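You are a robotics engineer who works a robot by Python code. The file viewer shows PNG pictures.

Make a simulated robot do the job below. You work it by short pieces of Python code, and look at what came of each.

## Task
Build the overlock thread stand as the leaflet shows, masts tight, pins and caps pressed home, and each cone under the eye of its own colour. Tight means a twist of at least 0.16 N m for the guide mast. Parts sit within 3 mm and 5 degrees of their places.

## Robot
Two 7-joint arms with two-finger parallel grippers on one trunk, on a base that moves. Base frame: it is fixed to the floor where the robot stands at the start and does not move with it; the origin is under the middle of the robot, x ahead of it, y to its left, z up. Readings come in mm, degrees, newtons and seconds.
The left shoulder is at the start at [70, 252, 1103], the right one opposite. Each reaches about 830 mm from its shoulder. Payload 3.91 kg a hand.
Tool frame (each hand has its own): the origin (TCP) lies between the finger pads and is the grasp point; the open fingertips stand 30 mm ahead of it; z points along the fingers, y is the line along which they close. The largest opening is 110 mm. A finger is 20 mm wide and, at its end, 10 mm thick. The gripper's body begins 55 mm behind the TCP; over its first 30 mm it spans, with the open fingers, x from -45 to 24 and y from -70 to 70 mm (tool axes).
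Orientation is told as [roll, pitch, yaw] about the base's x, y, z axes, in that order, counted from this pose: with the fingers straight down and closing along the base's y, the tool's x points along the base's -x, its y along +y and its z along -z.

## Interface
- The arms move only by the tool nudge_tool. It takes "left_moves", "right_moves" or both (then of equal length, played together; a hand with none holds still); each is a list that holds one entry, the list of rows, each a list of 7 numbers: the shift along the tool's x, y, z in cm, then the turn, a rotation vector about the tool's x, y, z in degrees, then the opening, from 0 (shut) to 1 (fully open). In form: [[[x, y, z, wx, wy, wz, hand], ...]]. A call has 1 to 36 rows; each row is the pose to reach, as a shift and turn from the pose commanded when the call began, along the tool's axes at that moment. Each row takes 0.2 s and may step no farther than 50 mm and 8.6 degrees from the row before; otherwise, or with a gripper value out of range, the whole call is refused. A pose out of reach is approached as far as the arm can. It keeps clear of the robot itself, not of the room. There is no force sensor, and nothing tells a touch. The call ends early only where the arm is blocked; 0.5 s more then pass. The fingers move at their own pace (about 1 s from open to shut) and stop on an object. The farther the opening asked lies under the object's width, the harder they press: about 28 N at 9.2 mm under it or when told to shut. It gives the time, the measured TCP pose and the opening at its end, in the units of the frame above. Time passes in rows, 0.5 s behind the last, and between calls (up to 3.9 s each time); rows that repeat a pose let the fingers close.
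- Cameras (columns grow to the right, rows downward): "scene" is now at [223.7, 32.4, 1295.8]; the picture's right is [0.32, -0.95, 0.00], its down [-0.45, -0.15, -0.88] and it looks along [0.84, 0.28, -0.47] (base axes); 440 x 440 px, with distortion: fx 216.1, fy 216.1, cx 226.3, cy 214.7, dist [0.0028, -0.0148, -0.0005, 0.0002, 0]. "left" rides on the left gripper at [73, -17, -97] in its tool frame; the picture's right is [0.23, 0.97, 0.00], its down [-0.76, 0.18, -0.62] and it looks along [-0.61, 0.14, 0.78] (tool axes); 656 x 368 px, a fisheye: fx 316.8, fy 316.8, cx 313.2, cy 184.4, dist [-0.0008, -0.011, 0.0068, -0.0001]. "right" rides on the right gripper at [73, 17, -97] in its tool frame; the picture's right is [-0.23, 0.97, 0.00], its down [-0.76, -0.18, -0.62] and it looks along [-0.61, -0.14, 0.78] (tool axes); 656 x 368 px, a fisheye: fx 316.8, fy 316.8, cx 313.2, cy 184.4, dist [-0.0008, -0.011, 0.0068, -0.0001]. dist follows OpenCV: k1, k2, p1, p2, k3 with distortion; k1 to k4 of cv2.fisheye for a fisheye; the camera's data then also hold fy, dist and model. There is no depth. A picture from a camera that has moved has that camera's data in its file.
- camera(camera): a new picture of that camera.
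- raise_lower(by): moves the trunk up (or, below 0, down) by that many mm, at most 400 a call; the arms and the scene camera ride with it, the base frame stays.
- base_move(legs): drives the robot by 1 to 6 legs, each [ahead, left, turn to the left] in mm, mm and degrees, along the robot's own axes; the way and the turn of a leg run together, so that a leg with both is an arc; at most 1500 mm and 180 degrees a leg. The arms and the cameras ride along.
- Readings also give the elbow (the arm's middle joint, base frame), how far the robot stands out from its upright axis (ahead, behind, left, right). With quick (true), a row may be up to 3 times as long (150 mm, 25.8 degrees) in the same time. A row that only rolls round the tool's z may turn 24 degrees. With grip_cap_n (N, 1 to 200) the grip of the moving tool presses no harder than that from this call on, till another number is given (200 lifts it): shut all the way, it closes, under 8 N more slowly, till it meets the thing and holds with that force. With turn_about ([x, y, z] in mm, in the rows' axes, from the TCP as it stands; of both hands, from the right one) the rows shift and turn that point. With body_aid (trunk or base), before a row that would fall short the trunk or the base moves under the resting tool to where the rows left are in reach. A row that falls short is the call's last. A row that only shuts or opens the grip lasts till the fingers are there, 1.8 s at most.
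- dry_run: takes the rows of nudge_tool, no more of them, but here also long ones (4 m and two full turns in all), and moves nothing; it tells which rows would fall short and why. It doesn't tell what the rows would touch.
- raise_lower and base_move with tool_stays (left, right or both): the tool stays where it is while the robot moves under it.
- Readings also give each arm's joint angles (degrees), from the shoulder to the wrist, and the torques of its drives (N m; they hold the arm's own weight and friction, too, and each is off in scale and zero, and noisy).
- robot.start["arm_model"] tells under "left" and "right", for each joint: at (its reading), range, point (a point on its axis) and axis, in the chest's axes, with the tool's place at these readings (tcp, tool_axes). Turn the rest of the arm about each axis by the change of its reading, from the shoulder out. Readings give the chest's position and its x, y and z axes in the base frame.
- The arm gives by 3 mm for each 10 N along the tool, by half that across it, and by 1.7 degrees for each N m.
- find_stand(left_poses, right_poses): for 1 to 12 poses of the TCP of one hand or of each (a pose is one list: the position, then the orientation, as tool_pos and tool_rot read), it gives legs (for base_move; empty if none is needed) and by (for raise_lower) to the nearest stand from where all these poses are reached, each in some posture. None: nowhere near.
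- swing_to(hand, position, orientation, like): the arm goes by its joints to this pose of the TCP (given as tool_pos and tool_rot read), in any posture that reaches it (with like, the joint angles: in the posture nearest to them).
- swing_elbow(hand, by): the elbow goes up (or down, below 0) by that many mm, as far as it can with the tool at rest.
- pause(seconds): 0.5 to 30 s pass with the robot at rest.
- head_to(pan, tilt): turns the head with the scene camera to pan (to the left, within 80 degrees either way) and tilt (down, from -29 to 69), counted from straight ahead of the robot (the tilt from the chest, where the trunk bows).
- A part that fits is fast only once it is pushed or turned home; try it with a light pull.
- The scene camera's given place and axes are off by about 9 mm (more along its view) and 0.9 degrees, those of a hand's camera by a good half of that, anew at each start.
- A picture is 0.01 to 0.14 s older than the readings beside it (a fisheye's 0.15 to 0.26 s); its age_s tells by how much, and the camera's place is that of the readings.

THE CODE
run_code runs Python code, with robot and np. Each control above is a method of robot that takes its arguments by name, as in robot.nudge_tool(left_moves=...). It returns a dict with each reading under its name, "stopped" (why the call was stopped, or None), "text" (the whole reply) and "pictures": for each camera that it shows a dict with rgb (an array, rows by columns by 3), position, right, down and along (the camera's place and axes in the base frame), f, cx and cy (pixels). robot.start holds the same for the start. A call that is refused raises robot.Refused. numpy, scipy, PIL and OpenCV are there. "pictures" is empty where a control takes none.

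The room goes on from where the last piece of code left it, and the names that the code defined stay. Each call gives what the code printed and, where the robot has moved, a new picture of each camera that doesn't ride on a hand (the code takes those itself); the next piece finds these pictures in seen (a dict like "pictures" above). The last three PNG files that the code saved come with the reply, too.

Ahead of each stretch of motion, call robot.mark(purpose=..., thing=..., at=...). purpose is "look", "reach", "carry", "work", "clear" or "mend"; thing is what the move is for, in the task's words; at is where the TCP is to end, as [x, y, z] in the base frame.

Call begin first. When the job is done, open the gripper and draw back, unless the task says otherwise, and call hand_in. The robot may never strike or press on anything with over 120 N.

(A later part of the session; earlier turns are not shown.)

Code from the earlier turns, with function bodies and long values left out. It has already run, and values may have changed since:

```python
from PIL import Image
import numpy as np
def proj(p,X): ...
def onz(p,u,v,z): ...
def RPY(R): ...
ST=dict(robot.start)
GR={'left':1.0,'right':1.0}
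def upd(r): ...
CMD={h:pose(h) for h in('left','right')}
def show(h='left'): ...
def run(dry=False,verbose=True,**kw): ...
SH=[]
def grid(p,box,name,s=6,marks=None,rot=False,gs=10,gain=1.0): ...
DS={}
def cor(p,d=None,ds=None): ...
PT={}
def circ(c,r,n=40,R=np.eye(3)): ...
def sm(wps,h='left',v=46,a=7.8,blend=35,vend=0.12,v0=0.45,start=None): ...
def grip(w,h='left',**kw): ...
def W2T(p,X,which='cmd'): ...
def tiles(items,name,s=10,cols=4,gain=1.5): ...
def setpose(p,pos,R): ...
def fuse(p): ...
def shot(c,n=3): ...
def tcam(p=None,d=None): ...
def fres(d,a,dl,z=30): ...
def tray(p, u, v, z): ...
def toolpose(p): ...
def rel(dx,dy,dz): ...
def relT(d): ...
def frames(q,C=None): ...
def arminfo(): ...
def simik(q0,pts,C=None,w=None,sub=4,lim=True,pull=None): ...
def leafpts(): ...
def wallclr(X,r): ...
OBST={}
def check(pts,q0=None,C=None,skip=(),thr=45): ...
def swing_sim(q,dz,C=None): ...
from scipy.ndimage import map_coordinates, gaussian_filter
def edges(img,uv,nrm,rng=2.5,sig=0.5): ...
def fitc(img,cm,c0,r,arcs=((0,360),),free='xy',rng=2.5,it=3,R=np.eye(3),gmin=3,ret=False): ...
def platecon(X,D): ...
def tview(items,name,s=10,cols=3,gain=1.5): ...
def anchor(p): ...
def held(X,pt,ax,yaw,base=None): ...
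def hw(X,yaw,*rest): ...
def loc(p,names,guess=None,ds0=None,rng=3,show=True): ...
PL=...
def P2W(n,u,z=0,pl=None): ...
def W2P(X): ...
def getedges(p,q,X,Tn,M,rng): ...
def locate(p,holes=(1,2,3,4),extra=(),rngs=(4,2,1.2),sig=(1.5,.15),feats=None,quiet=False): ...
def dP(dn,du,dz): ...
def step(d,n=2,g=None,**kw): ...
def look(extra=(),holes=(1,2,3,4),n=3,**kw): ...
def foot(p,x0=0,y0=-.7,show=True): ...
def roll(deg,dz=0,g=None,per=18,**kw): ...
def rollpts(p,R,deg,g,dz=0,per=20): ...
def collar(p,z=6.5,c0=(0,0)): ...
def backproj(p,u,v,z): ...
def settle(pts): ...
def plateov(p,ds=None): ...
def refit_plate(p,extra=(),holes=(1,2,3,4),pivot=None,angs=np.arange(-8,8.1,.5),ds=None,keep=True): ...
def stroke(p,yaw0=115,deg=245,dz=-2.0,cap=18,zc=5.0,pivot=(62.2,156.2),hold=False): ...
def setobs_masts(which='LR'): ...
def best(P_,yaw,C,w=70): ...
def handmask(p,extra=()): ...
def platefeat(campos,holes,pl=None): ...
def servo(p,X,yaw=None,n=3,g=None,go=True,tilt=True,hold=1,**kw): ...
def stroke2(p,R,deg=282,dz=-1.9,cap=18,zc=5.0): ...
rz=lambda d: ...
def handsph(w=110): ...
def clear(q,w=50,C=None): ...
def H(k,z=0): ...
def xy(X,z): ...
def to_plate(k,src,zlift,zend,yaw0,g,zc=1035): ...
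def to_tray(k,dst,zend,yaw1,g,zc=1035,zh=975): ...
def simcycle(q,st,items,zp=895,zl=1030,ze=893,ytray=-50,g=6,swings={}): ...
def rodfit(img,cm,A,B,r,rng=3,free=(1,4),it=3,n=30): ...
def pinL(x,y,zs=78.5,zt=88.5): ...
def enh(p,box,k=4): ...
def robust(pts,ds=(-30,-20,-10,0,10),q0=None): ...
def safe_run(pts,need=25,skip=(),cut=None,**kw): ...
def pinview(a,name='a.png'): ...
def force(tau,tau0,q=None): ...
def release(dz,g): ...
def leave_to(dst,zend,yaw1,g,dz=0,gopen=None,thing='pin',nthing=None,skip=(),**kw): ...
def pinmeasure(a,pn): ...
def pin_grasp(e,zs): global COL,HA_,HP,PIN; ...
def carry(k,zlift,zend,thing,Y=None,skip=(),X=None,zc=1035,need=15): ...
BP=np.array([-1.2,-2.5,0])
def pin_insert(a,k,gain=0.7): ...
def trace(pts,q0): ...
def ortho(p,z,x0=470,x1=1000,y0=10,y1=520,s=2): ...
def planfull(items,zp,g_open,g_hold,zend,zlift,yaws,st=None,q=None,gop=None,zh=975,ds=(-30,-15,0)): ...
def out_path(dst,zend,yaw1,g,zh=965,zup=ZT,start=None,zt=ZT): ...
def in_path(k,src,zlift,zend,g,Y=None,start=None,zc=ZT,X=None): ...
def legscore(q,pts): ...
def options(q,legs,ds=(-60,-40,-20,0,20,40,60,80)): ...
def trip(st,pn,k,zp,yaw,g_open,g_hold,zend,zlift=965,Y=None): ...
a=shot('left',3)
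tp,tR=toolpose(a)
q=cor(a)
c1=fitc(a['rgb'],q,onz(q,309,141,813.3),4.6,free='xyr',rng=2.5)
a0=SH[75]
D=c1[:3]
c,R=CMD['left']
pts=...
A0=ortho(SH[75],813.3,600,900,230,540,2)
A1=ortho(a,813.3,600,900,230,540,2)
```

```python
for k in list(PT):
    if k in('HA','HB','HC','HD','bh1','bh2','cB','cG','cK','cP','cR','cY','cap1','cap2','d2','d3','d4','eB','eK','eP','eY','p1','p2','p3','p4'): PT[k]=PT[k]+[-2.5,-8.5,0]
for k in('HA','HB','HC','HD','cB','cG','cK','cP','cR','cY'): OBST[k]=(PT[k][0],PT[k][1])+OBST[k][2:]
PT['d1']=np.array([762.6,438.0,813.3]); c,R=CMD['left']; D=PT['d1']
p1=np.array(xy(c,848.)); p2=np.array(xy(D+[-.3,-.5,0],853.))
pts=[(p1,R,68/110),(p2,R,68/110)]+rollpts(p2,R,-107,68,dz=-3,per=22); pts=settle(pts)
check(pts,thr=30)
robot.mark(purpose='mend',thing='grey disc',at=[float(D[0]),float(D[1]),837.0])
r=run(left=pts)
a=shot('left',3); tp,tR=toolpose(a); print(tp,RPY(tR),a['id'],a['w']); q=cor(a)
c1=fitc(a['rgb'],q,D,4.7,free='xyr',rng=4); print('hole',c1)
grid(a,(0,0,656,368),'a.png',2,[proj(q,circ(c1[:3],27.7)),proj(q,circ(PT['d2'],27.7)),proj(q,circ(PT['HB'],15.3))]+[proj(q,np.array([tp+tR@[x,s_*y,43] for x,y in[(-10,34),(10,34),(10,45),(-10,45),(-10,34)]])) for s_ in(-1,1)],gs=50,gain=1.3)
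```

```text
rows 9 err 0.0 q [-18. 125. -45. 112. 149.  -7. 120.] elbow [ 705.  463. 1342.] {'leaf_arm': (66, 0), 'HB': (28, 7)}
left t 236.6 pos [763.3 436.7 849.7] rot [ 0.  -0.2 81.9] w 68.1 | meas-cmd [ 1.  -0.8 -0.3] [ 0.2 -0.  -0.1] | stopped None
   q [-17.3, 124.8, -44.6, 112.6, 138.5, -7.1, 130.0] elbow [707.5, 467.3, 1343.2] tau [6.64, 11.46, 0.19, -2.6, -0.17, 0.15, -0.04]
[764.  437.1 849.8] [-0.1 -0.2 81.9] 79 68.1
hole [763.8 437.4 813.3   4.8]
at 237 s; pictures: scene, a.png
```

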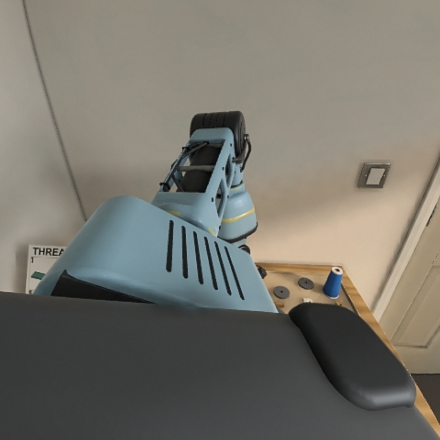

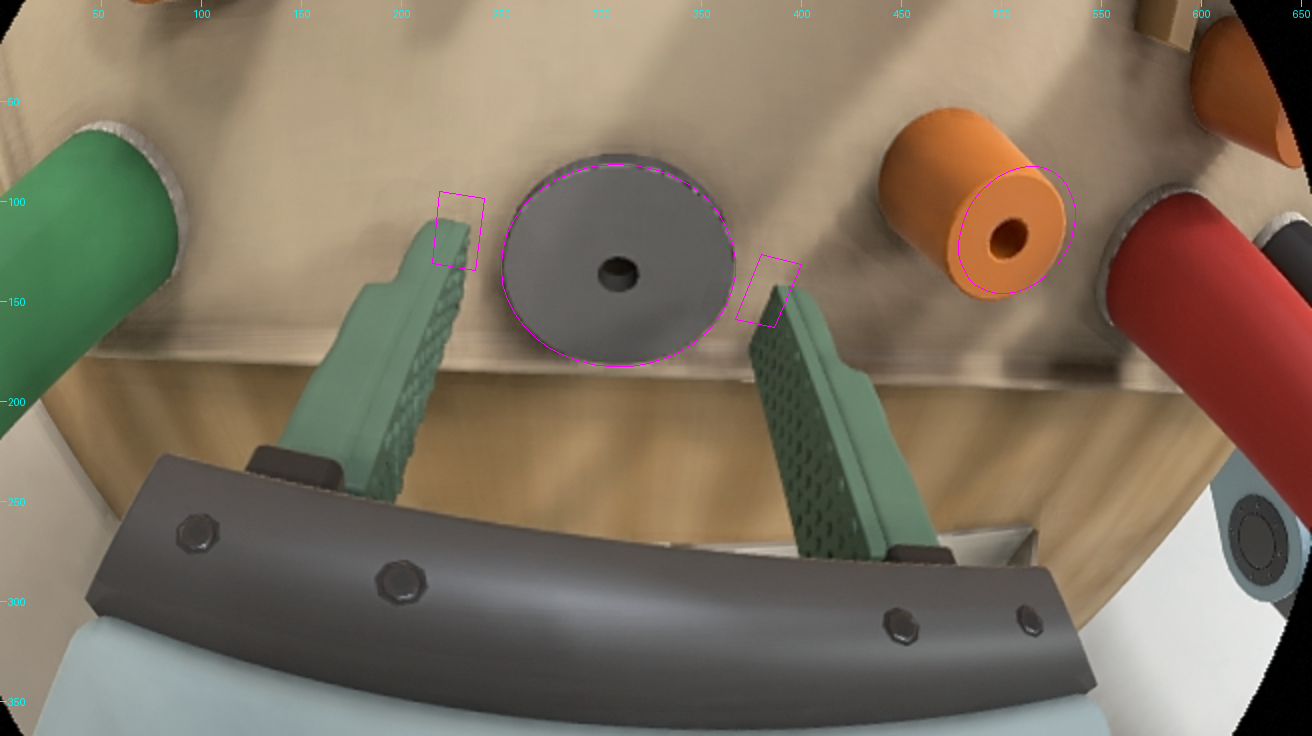

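```python
c,R=CMD['left']; tgt=c+np.array([c1[0]-tp[0],c1[1]-tp[1]-.3,837-tp[2]])
robot.mark(purpose='reach',thing='grey disc',at=list(map(float,tgt)))
r=run(left=[(c+(tgt-c)*.75,R,68/110),(tgt,R,68/110)])
if ST['left_tool_pos'][2]<839.5:
    r=grip(44)
a=shot('left',3); tp,tR=toolpose(a); print(tp,RPY(tR),a['id'],a['w'])
tview([(a,(200,30,430,230),[circ([0,0,23.5],27.7),circ([0,0,23.5],4.6)])],'a.png',5,1,1.3)
```

```text
left t 237.4 pos [763.9 438.2 837.4] rot [ 0.  -0.2 81.9] w 68.1 | meas-cmd [1.8 0.7 0.2] [ 0.2 -0.  -0.1] | stopped None
   q [-20.8, 123.6, -42.3, 111.2, 138.2, -6.0, 130.5] elbow [712.8, 463.5, 1329.0] tau [6.52, 11.16, 0.22, -2.32, -0.15, 0.26, 0.01]
left t 238.2 pos [764.  438.1 837.3] rot [ 0.  -0.2 81.9] w 54.3 | meas-cmd [1.9 0.6 0.1] [ 0.2 -0.  -0.1] | stopped None
   q [-20.8, 123.6, -42.3, 111.2, 138.2, -6.0, 130.5] elbow [712.8, 463.5, 1329.0] tau [6.06, 11.64, 0.23, -2.5, -0.1, 0.21, 0.03]
[764.3 437.7 837.6] [ 0.  -0.1 81.8] 80 54.3
at 238 s; pictures: scene, a.png
```

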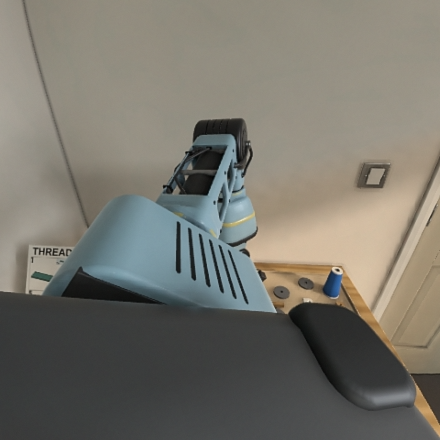

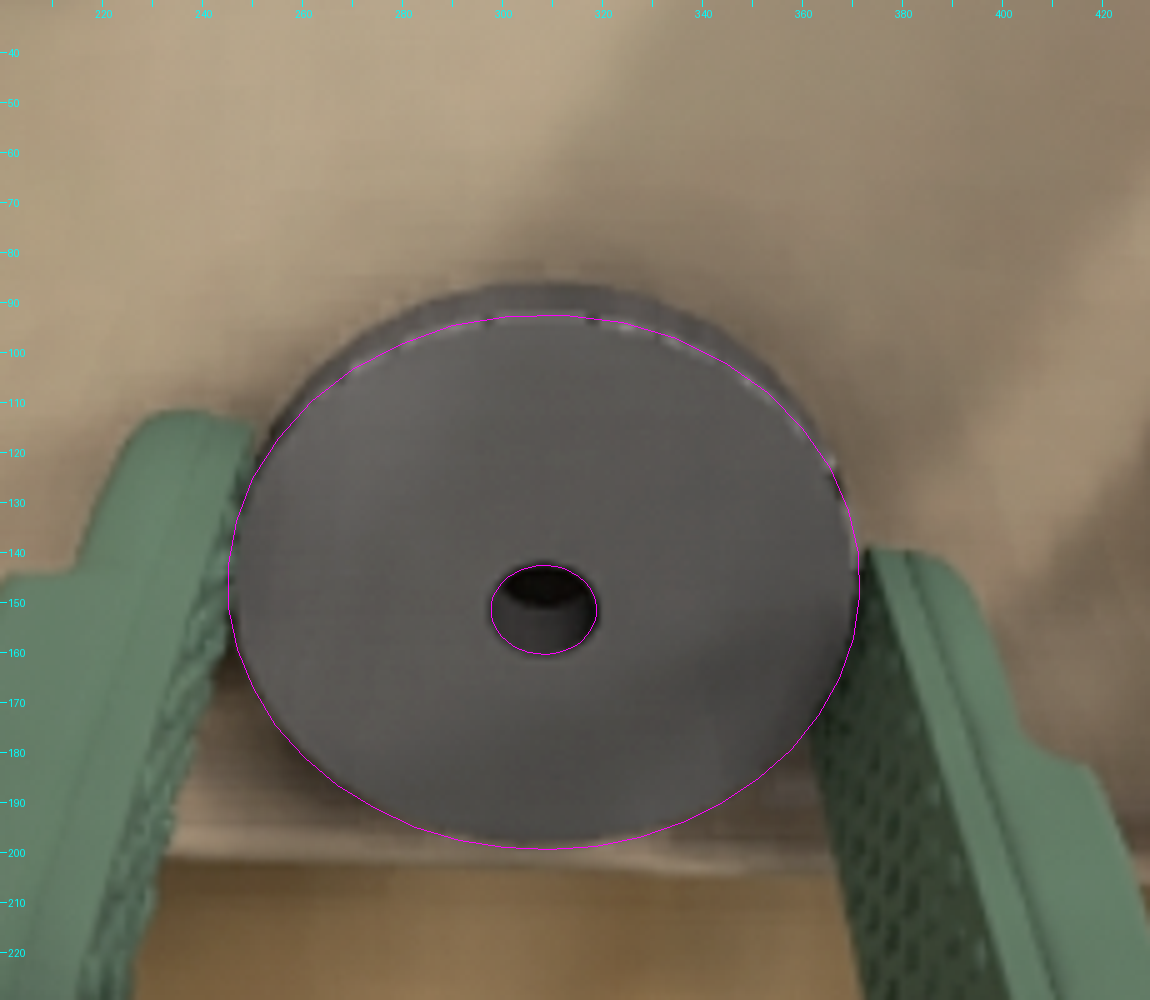

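```python
T=tcam()
def inhand(p,z0=23.5,r0=4.8,R0=27.7):
    h=fitc(p['rgb'],T,[0,0,z0],r0,free='xyr',rng=3)
    o=fitc(p['rgb'],T,h[:3],R0,arcs=((150,215),(-50,50)),free='xz',rng=2.5)
    h2=fitc(p['rgb'],T,[o[0],h[1],o[2]],h[3],free='xyr',rng=2.5)
    print('  hole',h.round(2),'rim',o.round(2),'hole2',h2.round(2)); return h,o,h2
np.set_printoptions(precision=2,suppress=True)
h,o,h2=inhand(a)
HP=np.array([h[0],h[1],30.5]); HA_=np.array([0,0,1.])
c,R=CMD['left']; X=H(1)+BP; g=44
W=[(c+[0,-1.5,25],82,g,22),([790,450,965],80,g),([814,520,1008],68,g),(xy(X,1014),45,g),(xy(X,950),45,g,32)]
pts=settle(sm(W,vend=.05)); Q=check(pts,thr=30); robust(pts)
end=[(np.array(xy(X,z)),pts[-1][1],.4) for z in(930,900,880,865)]
check(end,q0=Q[-1],thr=30);
```

```text
hole [-0.07  0.   23.5   4.89] rim [ 0.15  0.   23.95 27.7 ] hole2 [-0.35  0.06 23.95  4.91]
rows 18 err 0.0 q [  80.  139. -123.   73.  133.  -53.   30.] elbow [ 562.  770. 1307.] {'leaf_arm': (80, 17), 'mastL': (19, 16), 'pin1': (20, 17)}
   rows 18 -30:46 -20:56 -10:66 0:79 [J2 124..143 J5<140 J1>-17] 10:80
rows 4 err 0.0 q [  93.  134. -135.   66.  131.  -48.   29.] elbow [ 581.  772. 1247.] {'leaf_arm': (10, 3), 'mastL': (17, 0), 'pin1': (7, 3)}
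at 238 s; pictures: none, as the robot has not moved
```

```python
for Y in(45,30,15,0):
    W=[(c+[0,-1.5,25],82,g,22),([790,450,965],80,g),([814,520,1008],68,g),(xy(X,1014),Y,g),(xy(X,950),Y,g,32)]
    pts=settle(sm(W,vend=.05)); end=[(np.array(xy(X,z)),pts[-1][1],.4) for z in(930,900,880,865)]
    print('Y',Y); options(ST['left_joint angles'],[pts,end],ds=(0,10,20)); Q=simik(ST['left_joint angles'],pts); check(end,q0=Q[-1],thr=30)
```

```text
Y 45
  swing   0: clr  79 lim  3 J1  80 J2 139 J5 133 | clr  10 lim  9 J1  92 J2 133 J5 131
  swing  10: clr  80 lim  0 J1  73 J2 135 J5 145 | clr  18 lim  7 J1  86 J2 129 J5 144
  swing  20: clr  80 lim  0 J1  73 J2 135 J5 145 | clr  18 lim  7 J1  86 J2 129 J5 144
rows 4 err 0.0 q [  93.  134. -135.   66.  131.  -48.   29.] elbow [ 581.  772. 1247.] {'leaf_arm': (10, 3), 'mastL': (17, 0), 'pin1': (7, 3)}
Y 30
  swing   0: clr  78 lim  2 J1  82 J2 140 J5 129 | clr   6 lim  7 J1  94 J2 135 J5 126
  swing  10: clr  80 lim  0 J1  75 J2 137 J5 141 | clr  15 lim  9 J1  89 J2 131 J5 139
  swing  20: clr  80 lim  0 J1  75 J2 137 J5 141 | clr  15 lim  9 J1  89 J2 131 J5 139
rows 4 err 0.0 q [  95.  135. -133.   66.  127.  -49.   16.] elbow [ 575.  777. 1242.] {'leaf_hand': (25, 0), 'leaf_arm': (7, 3), 'mastL': (17, 0), 'pin1': (7, 3), 'pin2': (24, 3)}
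Y 15
  swing   0: clr  76 lim  1 J1  84 J2 141 J5 125 | clr   4 lim  6 J1  96 J2 136 J5 123
  swing  10: clr  80 lim  0 J1  78 J2 138 J5 136 | clr  12 lim 10 J1  91 J2 132 J5 134
  swing  20: clr  80 lim  0 J1  78 J2 138 J5 136 | clr  12 lim 10 J1  91 J2 132 J5 134
rows 4 err 0.0 q [  97.  136. -132.   66.  124.  -51.    3.] elbow [ 569.  780. 1237.] {'leaf_hand': (14, 3), 'leaf_arm': (4, 3), 'mastL': (12, 0), 'pin1': (7, 3), 'pin2': (23, 3)}
Y 0
  swing   0: clr  74 lim  1 J1  86 J2 142 J5 122 | clr   1 lim  5 J1  98 J2 137 J5 119
  swing  10: clr  79 lim  0 J1  80 J2 139 J5 132 | clr   9 lim  8 J1  93 J2 134 J5 130
  swing  20: clr  79 lim  0 J1  80 J2 139 J5 132 | clr   9 lim  8 J1  93 J2 134 J5 130
rows 4 err 0.0 q [  98.  137. -130.   66.  120.  -52.  -11.] elbow [ 564.  784. 1231.] {'leaf_hand': (8, 3), 'leaf_arm': (1, 3), 'mastL': (3, 0), 'pin1': (8, 3), 'pin2': (23, 3)}
at 238 s; pictures: none, as the robot has not moved
```

```python
W=[(c+[0,-1.5,25],82,g,22),([790,450,965],80,g),([814,520,1008],68,g),(xy(X,1014),45,g),(xy(X,952),45,g,32)]
pts=settle(sm(W,vend=.05))
robot.mark(purpose='carry',thing='grey disc',at=list(map(float,xy(X,865))))
safe_run(pts,need=25)
q0=ST['left_joint angles']; end=[(np.array(xy(X,z)),pts[-1][1],.4) for z in(930,900,880,865)]
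options(q0,[end],ds=(0,10,20,30,40))
DISC=[np.vstack([circ([0,0,23.5],28.5),circ([0,0,31],28.5)])]
a,tp,tR=look(DISC,holes=())
h,o,h2=inhand(a)
q=cor(a)
grid(a,(0,0,656,368),'a.png',2,plateov(a)+[proj(q,np.array([H(k),H(k,95)])) for k in(1,2,3,4)]+[a['E'][i] for i in range(0,len(a['E']),4)],gs=50,gain=1.3)
```

```text
left t 241.9 pos [808.3 859.6 950.2] rot [-0.1 -0.3 45.2] w 54.3 | meas-cmd [ 1.84  1.22 -1.8 ] [ 0.14 -0.28  0.2 ] | stopped None
   q [81.4, 140.0, -121.7, 72.8, 131.2, -54.2, 31.2] elbow [560.7, 770.9, 1303.5] tau [-12.14, 7.22, 4.33, -4.96, -0.15, 0.21, 0.06]
   predicted [  80.  139. -122.   73.  133.  -54.   30.] real [  81.  140. -122.   73.  131.  -54.   31.] min clr 81
  swing   0: clr   8 lim  8 J1  93 J2 134 J5 129
  swing  10: clr  13 lim 10 J1  90 J2 132 J5 135
  swing  20: clr  18 lim  7 J1  86 J2 129 J5 144
  swing  30: clr  25 lim  3 J1  81 J2 125 J5 158
  swing  40: clr  27 lim  0 J1  79 J2 124 J5 163
  locate 81 n 41 inl 40 med 0.07 [0.27, -0.21, 0.02, -0.05, -0.02, 0.07]
  held pt (plate) [  1.24 118.1  103.74] tcp-cmd [ 2.42  0.65 -1.08] rpy [-0.16, -0.23, 45.3]
  hole [-0.12  0.05 23.5   4.89] rim [-0.52  0.05 24.68 27.7 ] hole2 [-0.87  0.22 24.68  4.94]
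at 242 s; pictures: scene, a.png
```

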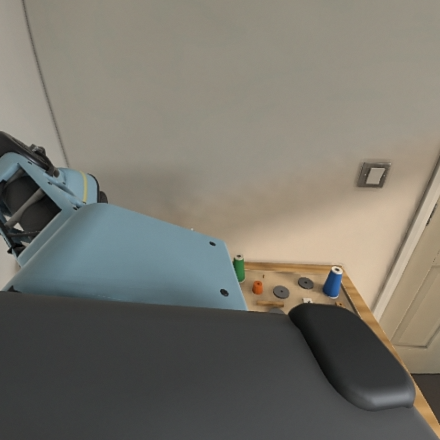

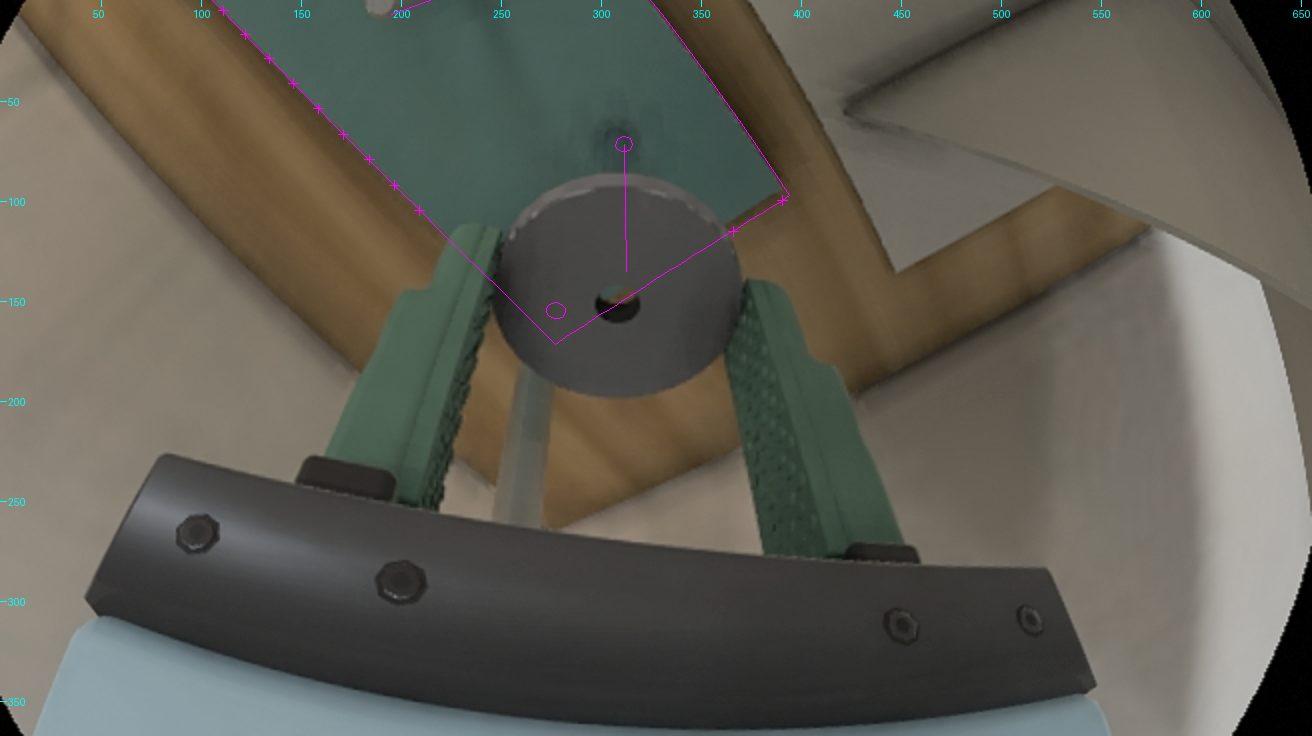

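```python
def pinov(q,k):
    cp=q['position']; d=H(k)-cp; s=np.cross(d,[0,0,1.]); s/=np.linalg.norm(s)
    return [proj(q,np.linspace(H(k)+sg*4.1*s,H(k,95)+sg*4.1*s,8)) for sg in(-1,1)]+[proj(q,circ(H(k),4.1)),proj(q,circ(H(k,95.3),3))]
M=plateov(a)[:4]+pinov(q,1)+pinov(q,2)
b1=(285,50,335,100); b2=(355,70,405,120); b3=(170,0,220,50)
tiles([(enh(a,(295,55,325,85),5),b1,None),(enh(a,b2,3),b2,None),(enh(a,b3,3),b3,None),(enh(a,(295,55,325,85),5),b1,M),(enh(a,b2,3),b2,M),(enh(a,b3,3),b3,M)],'a.png',9,3,1)
```

```text
at 242 s; pictures: a.png
```

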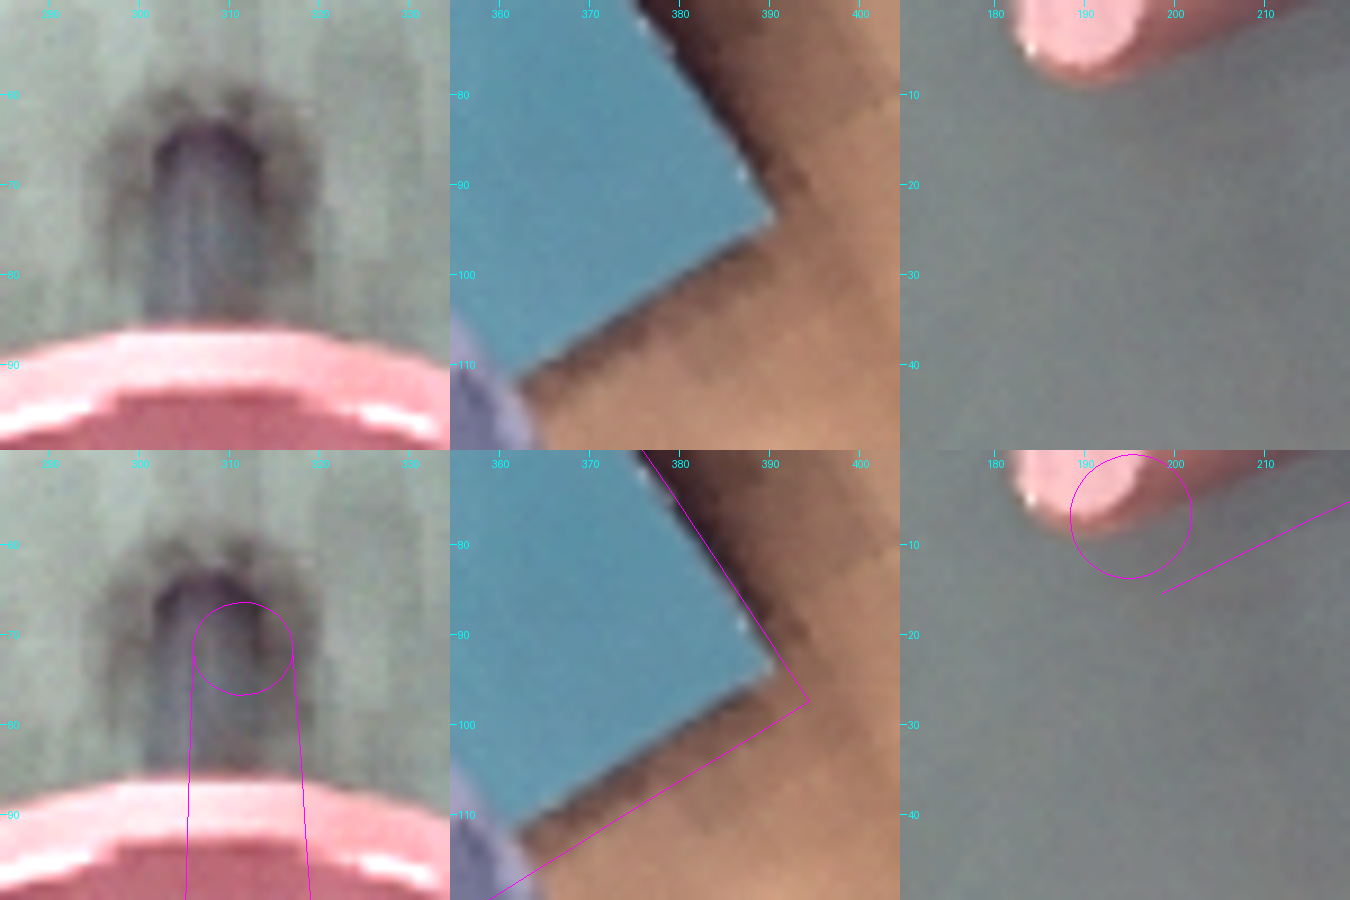

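```python
print(PL)
for i in range(60,82):
    if i in SH and SH[i]['cam']=='left': print(i,toolpose(SH[i])[0].round(1),RPY(toolpose(SH[i])[1]).round(1),SH[i]['w'],None if i not in DS else DS[i].round(2))
its=[]
for i in(75,78):
    p=SH[i]; its.append((p,(490,120,656,300),plateov(p)+pinov(cor(p),4)+pinov(cor(p),3)))
tiles(its,'a.png',5,2,1.3)
```

```text
{'o': array([819.22, 741.44, 816.68]), 'ang': np.float64(5.5279416435513165), 'nf': np.float64(-39.989971166317446), 'nb': 80, 'ue': 175, 'sn': 62.2, 'su': 156.2, 'hs': 80.0}
at 242 s; pictures: a.png
```

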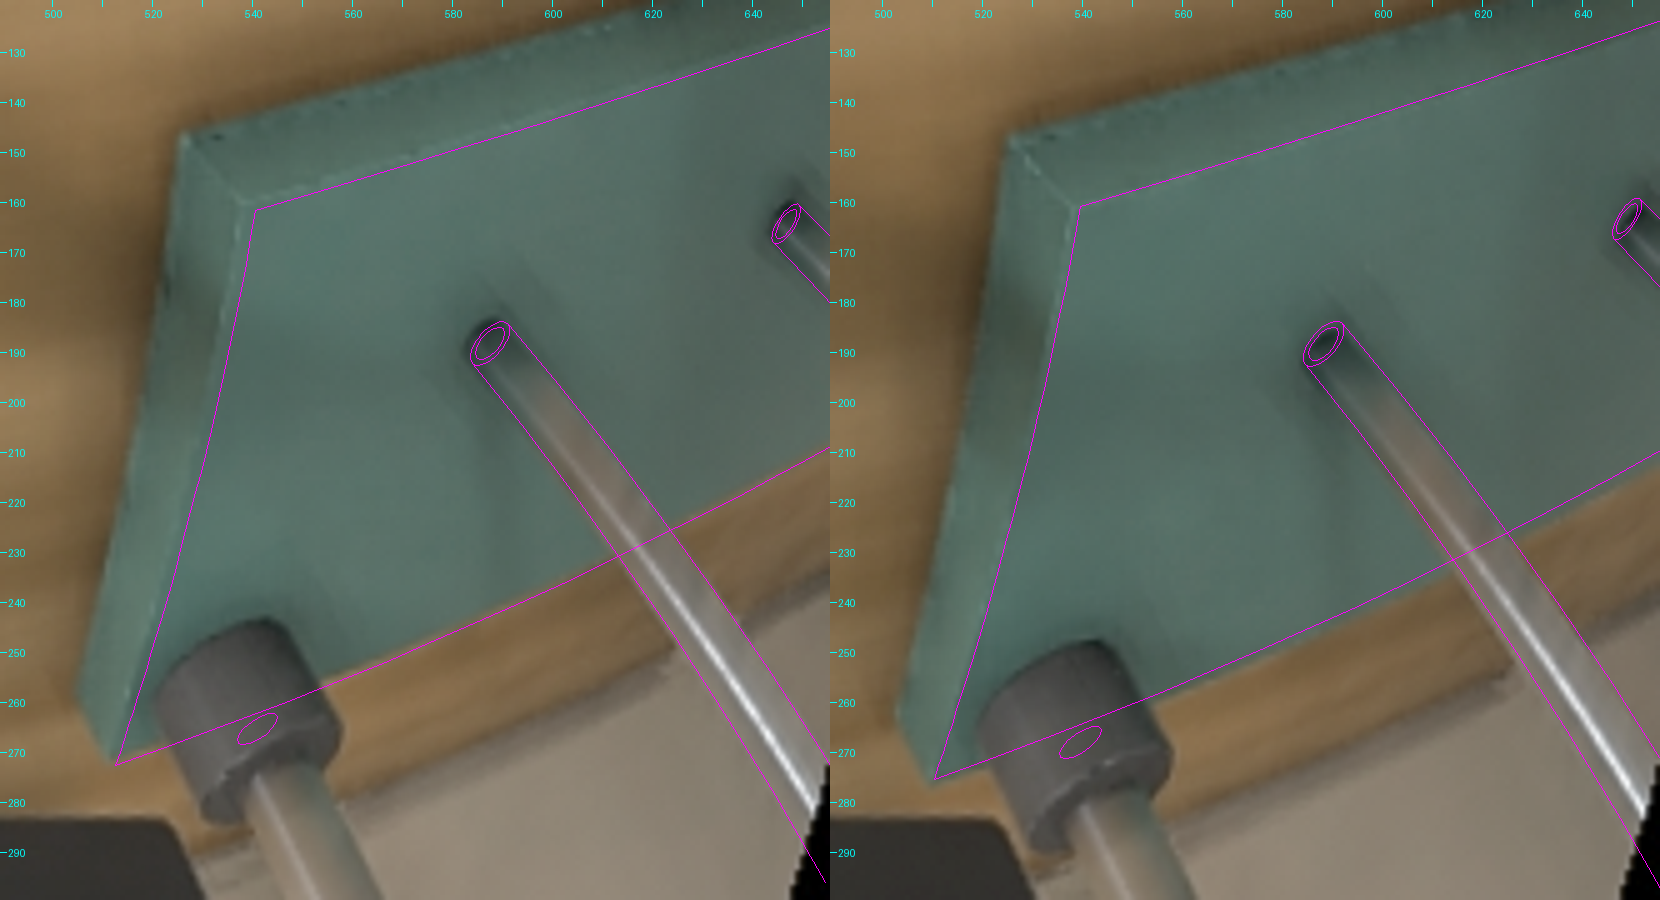

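```python
for i in range(45,82):
    if SH[i]['cam']=='left' and i in DS: print(i,toolpose(SH[i])[0].round(1),RPY(toolpose(SH[i])[1]).round(1),SH[i]['w'],DS[i].round(2))
DS[81]=np.array([0,3.5,0,0,0,0.])
tp,tR=locate(a,(),DISC,rngs=(2,1.5,1.2),sig=(3,.15)); q=cor(a); print(W2P(tp+tR@HP),RPY(tR))
M=plateov(a)[:4]+pinov(q,1)+pinov(q,2)
tiles([(enh(a,(295,55,325,85),5),b1,M),(enh(a,b2,3),b2,M),(enh(a,b3,3),b3,M)],'a.png',9,3,1)
```

```text
45 [ 896.3  590.  1016. ] [ -0.2   0.  130.2] 34.7 [ 0.09  1.3  -0.53  0.16 -0.06  0.11]
46 [ 895.8  591.6 1013. ] [ -0.2  -0.2 130.2] 34.4 [-0.19  0.86 -0.38  0.09  0.    0.08]
47 [ 894.5  591.9 1012.9] [ -0.1  -0.2 130.1] 34.6 [ 0.23  0.42 -0.02  0.19 -0.04  0.08]
48 [ 895.7  590.6 1013. ] [ -0.3  -0.2 129.9] 32.1 [ 0.37  0.55  0.71  0.26  0.05 -0.02]
53 [809.6 863.7 925.2] [-0.   0.1 50.1] 7.2 [-1.18  2.07 -0.89 -0.03 -0.02  0.13]
54 [806.2 859.9 910.5] [-0.   0.1 50.1] 7.2 [-0.89  2.06  0.11  0.03  0.03  0.02]
55 [806.9 857.7 902.9] [-0.   0.  50.2] 7.2 [-0.75  0.31 -0.14 -0.05  0.03  0.1 ]
56 [807.1 857.8 894.7] [-0.1 -0.  50.2] 7.2 [-0.18  0.25  0.07 -0.05  0.01  0.09]
57 [807.1 857.7 894.7] [-0.1 -0.  50.3] 7.2 [-0.09  0.18  0.08 -0.04  0.01  0.06]
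60 [816.  781.8 916.5] [-0.3  0.1 55.2] 7.4 [-0.81  1.97 -0.59 -0.03 -0.    0.08]
64 [824.6 701.8 917.7] [ 0.1 -0.1 55.1] 7.1 [ 0.7   3.18 -0.36 -0.08  0.    0.02]
71 [ 800.7  499.3 1074.9] [-0.1 -0.  59.9] 7.2 [ 0.41  0.04  0.17  0.01 -0.03 -0.01]
72 [831.2 622.6 920. ] [  0.   -0.2 -41.7] 7.2 [ 0.15  2.18  0.07 -0.05 -0.05  0.18]
81 [808.9 859.  950.9] [-0.2 -0.2 45.3] 54.3 [ 0.27 -0.21  0.02 -0.05 -0.02  0.07]
  locate 81 n 42 inl 42 med 0.07 [-0.37, 3.83, 0.64, -0.02, 0.0, 0.1]
[  0.92 122.26 104.38] [-0.13 -0.23 45.32]
at 242 s; pictures: a.png
```

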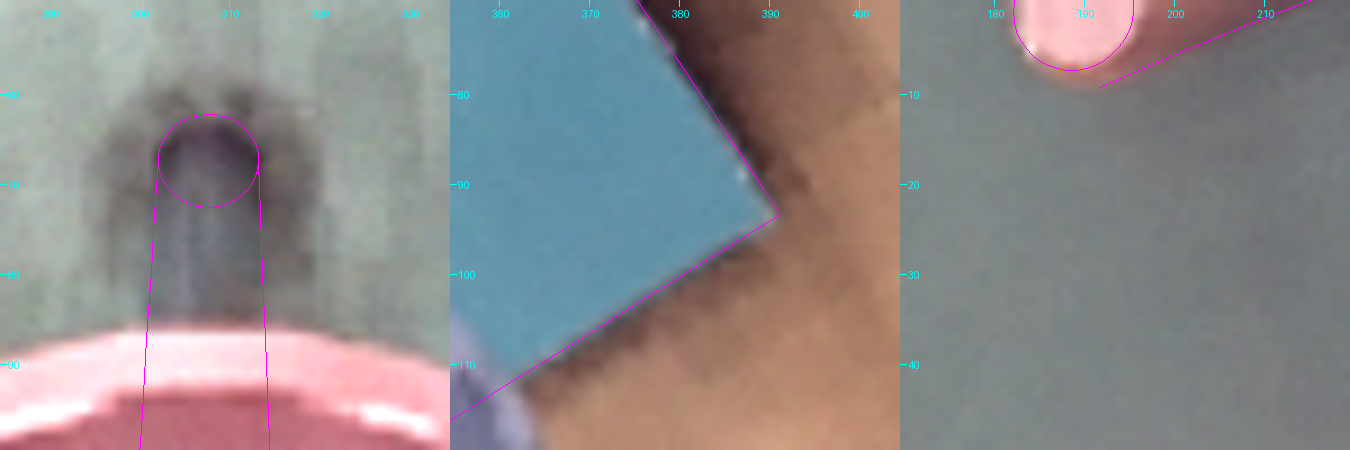

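```python
def locate2(p,extra,y0s=(0,2,4),sig=(3,.15),holes=()):
    best=None; M=handmask(p,extra)
    for y0 in y0s:
        DS[p['id']]=np.array([0,y0,0,0,0,0.]); locate(p,holes,extra,rngs=(2.5,1.5,1.2),sig=sig,quiet=True)
        q=cor(p); X,Tn=platefeat(q['position'],holes); E,n,ok=getedges(p,q,X,Tn,M,1.2)
        uv=proj(q,X[ok]); I=gaussian_filter(p['rgb'].astype(float),(.5,.5,0)); gr=(I[...,1]-I[...,0])
        f=lambda P:map_coordinates(gr,[P[:,1],P[:,0]],order=1,mode='nearest')
        sc=np.abs(f(uv+1.5*n[ok])-f(uv-1.5*n[ok])).sum()
        if best is None or sc>best[0]: best=(sc,DS[p['id']].copy(),p['E'])
    DS[p['id']]=best[1]; p['E']=best[2]; print('  locate2',p['id'],'n',len(best[2]),best[1].round(2)); return toolpose(p)
def look2(extra,n=3):
    a=shot('left',n); tp,tR=locate2(a,extra); print('  held pt (plate)',W2P(tp+tR@HP),'tcp-cmd',tp-CMD['left'][0],'rpy',np.round(RPY(tR),2).tolist()); return a,tp,tR
def pintiles(a,ks,name='a.png',ex=()):
    q=cor(a); M=plateov(a)[:4]; its=[]
    for k in range(1,5): M+=pinov(q,k)
    for X in [H(k,z) for k,z in ks]+list(ex):
        u,v=np.round(proj(q,X)).astype(int); u=int(np.clip(u,25,631)); v=int(np.clip(v,25,343)); b=(u-25,v-25,u+25,v+25); its.append((enh(a,b,3),b,M))
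    tiles(its,name,8,4,1)
locate2(a,DISC)
r=upd(robot.swing_elbow(hand='left',by=30)); show('left'); print(r['stopped'])
a,tp,tR=look2(DISC); pintiles(a,[(1,0),(2,95)],ex=[P2W(-40,175)])
end=[(np.array(xy(X,z)),CMD['left'][1],.4) for z in(930,900,880,865)]; check(end,thr=30);
```

```text
locate2 81 n 42 [-0.37  3.85  0.64 -0.02  0.    0.1 ]
left t 242.9 pos [807.9 858.9 951.7] rot [-0.1 -0.3 44.9] w 54.3 | meas-cmd [ 1.44  0.52 -0.3 ] [ 0.14 -0.28 -0.1 ] | stopped None
   q [68.9, 133.5, -129.1, 72.9, 154.5, -47.0, 18.4] elbow [594.1, 737.6, 1329.4] tau [-10.5, 10.86, 1.91, -6.34, -0.03, 0.21, 0.0]
None
  locate2 82 n 44 [-1.03  1.5   0.2  -0.    0.01  0.04]
  held pt (plate) [ -0.17 120.11 104.38] tcp-cmd [ 0.85  2.5  -0.44] rpy [-0.11, -0.21, 44.89]
rows 4 err 0.0 q [  83.  127. -142.   67.  154.  -41.   18.] elbow [ 613.  746. 1268.] {'leaf_arm': (24, 3), 'mastL': (17, 0), 'pin1': (7, 3)}
at 243 s; pictures: scene, a.png
```

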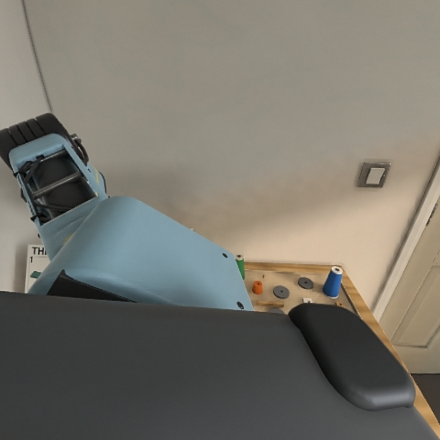

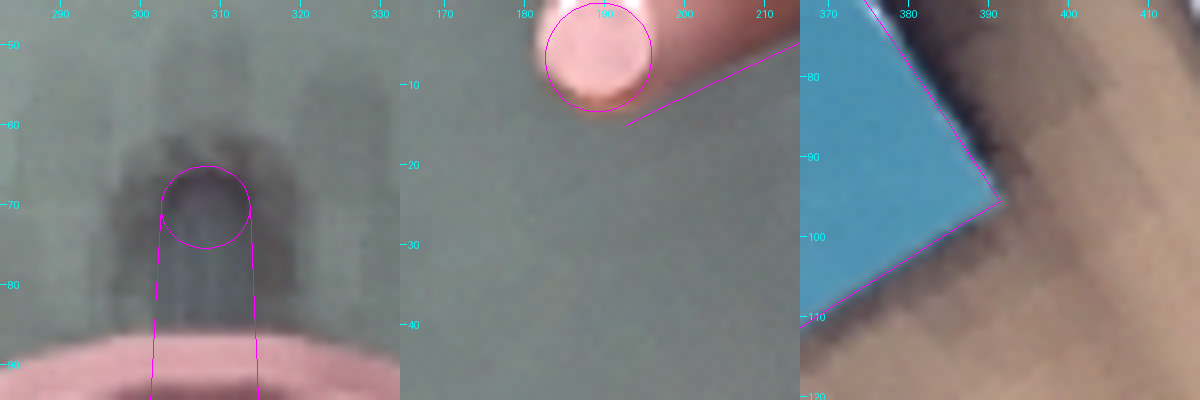

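```python
tau0=np.array(ST['left_joint torques'])
r=run(left=[(CMD['left'][0]+[0,0,dz],CMD['left'][1],44/110) for dz in(-7,-15,-22,-22.5)])
print(force(ST['left_joint torques'],tau0))
a=shot('left',3); print(toolpose(a)[0])
tview([(a,(200,30,430,230),[circ([0,0,23.5],27.7),circ([0,0,23.5],4.9)])],'a.png',4,1,1.3)
```

```text
left t 243.9 pos [806.7 857.7 929.1] rot [-0.1 -0.1 44.7] w 54.3 | meas-cmd [ 0.24 -0.68 -0.4 ] [-0.   -0.14 -0.3 ] | stopped None
   q [75.3, 134.0, -129.9, 72.1, 147.2, -46.7, 22.4] elbow [587.3, 750.1, 1309.6] tau [-11.15, 9.69, 2.46, -5.68, -0.07, 0.1, -0.01]
[-0.23 -1.19 -0.19]
[807.5  858.23 929.45]
at 244 s; pictures: scene, a.png
```

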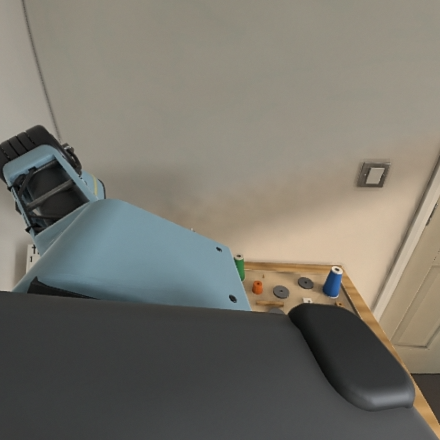

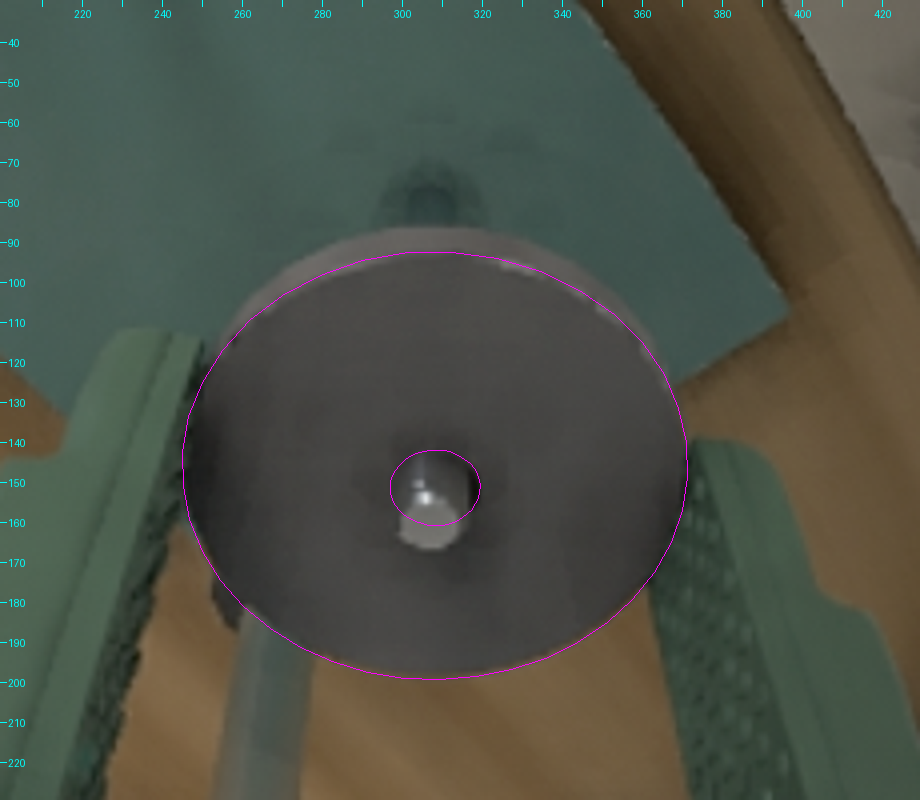

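```python
for i,p in enumerate(SH):
    if p['cam']=='left':
        tp_,tR_=toolpose(p)
        if tp_[1]<530: print(i,tp_.round(),RPY(tR_).round().tolist(),p['w'])
    else: print(i,p['cam'],np.round(p['position']),np.round(p['along'],2))
```

```text
0 scene [ 224.   32. 1296.] [ 0.84  0.28 -0.47]
1 [ 394.  428. 1105.] [0.0, -0.0, 0.0] 110.2
2 right [ 225.   24. 1244.] [ 0.61 -0.14 -0.78]
4 scene [ 224.   33. 1295.] [ 0.84  0.28 -0.47]
5 right [ 272. -232. 1195.] [ 0.61 -0.14 -0.78]
6 [ 383.  404. 1108.] [0.0, -20.0, -15.0] 77.0
7 [ 353.  135. 1116.] [0.0, -0.0, -20.0] 55.3
8 scene [ 224.   33. 1295.] [ 0.84  0.28 -0.47]
9 [ 507.  334. 1117.] [0.0, -0.0, -60.0] 55.3
10 scene [ 341.  336. 1295.] [ 0.82 -0.32 -0.47]
11 [507. 322. 999.] [0.0, -0.0, -60.0] 50.0
12 scene [ 341.  337. 1294.] [ 0.82 -0.32 -0.47]
13 [509. 319. 999.] [0.0, -0.0, -60.0] 23.3
14 [ 508.  322. 1126.] [0.0, -0.0, -60.0] 23.3
38 [ 880.  296. 1190.] [-0.0, 0.0, -33.0] 50.2
39 scene [ 229.  306. 1413.] [ 0.51 -0.72 -0.47]
40 [927. 336. 999.] [0.0, 0.0, -20.0] 50.2
50 [820.  92. 896.] [-0.0, 0.0, -50.0] 26.1
51 [816.  91. 896.] [-0.0, 0.0, -50.0] 7.2
52 [ 810.  110. 1030.] [0.0, 0.0, -50.0] 7.2
58 [726.  90. 895.] [0.0, 0.0, -50.0] 26.1
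59 [727.  87. 895.] [0.0, 0.0, -50.0] 7.4
62 [635.  86. 896.] [0.0, -0.0, -50.0] 26.6
63 [638.  84. 896.] [0.0, -0.0, -50.0] 7.1
66 [547.  79. 895.] [-0.0, -0.0, -50.0] 26.1
67 [548.  81. 895.] [-0.0, -0.0, -50.0] 7.2
68 [ 690.  350. 1061.] [0.0, -0.0, -45.0] 7.2
69 right [   4.  124. 1295.] [ 0.05 -0.62 -0.78]
70 scene [ 272.  401. 1418.] [ 0.89  0.1  -0.44]
71 [ 801.  499. 1075.] [-0.0, -0.0, 60.0] 7.2
74 [758. 431. 850.] [0.0, 0.0, -25.0] 67.0
75 [758. 431. 850.] [0.0, 0.0, -25.0] 67.0
76 scene [ 271.  401. 1418.] [ 0.89  0.1  -0.44]
77 [760. 433. 844.] [1.0, -0.0, -25.0] 44.6
78 [764. 437. 843.] [1.0, -0.0, -25.0] 68.1
79 [764. 437. 850.] [-0.0, -0.0, 82.0] 68.1
80 [764. 438. 838.] [0.0, -0.0, 82.0] 54.3
at 244 s; pictures: none, as the robot has not moved
```

```python
Image.fromarray(np.hstack([ortho(SH[i],813.3,470,1000,10,520,2)[:,:] for i in(38,68)])).resize((1836,954)).save('o.png')
Image.fromarray(np.hstack([ortho(SH[i],813.3,470,1000,10,520,2)[:,:] for i in(71,52)])).resize((1836,954)).save('o2.png')
```

```text
at 244 s; pictures: o.png, o2.png
```

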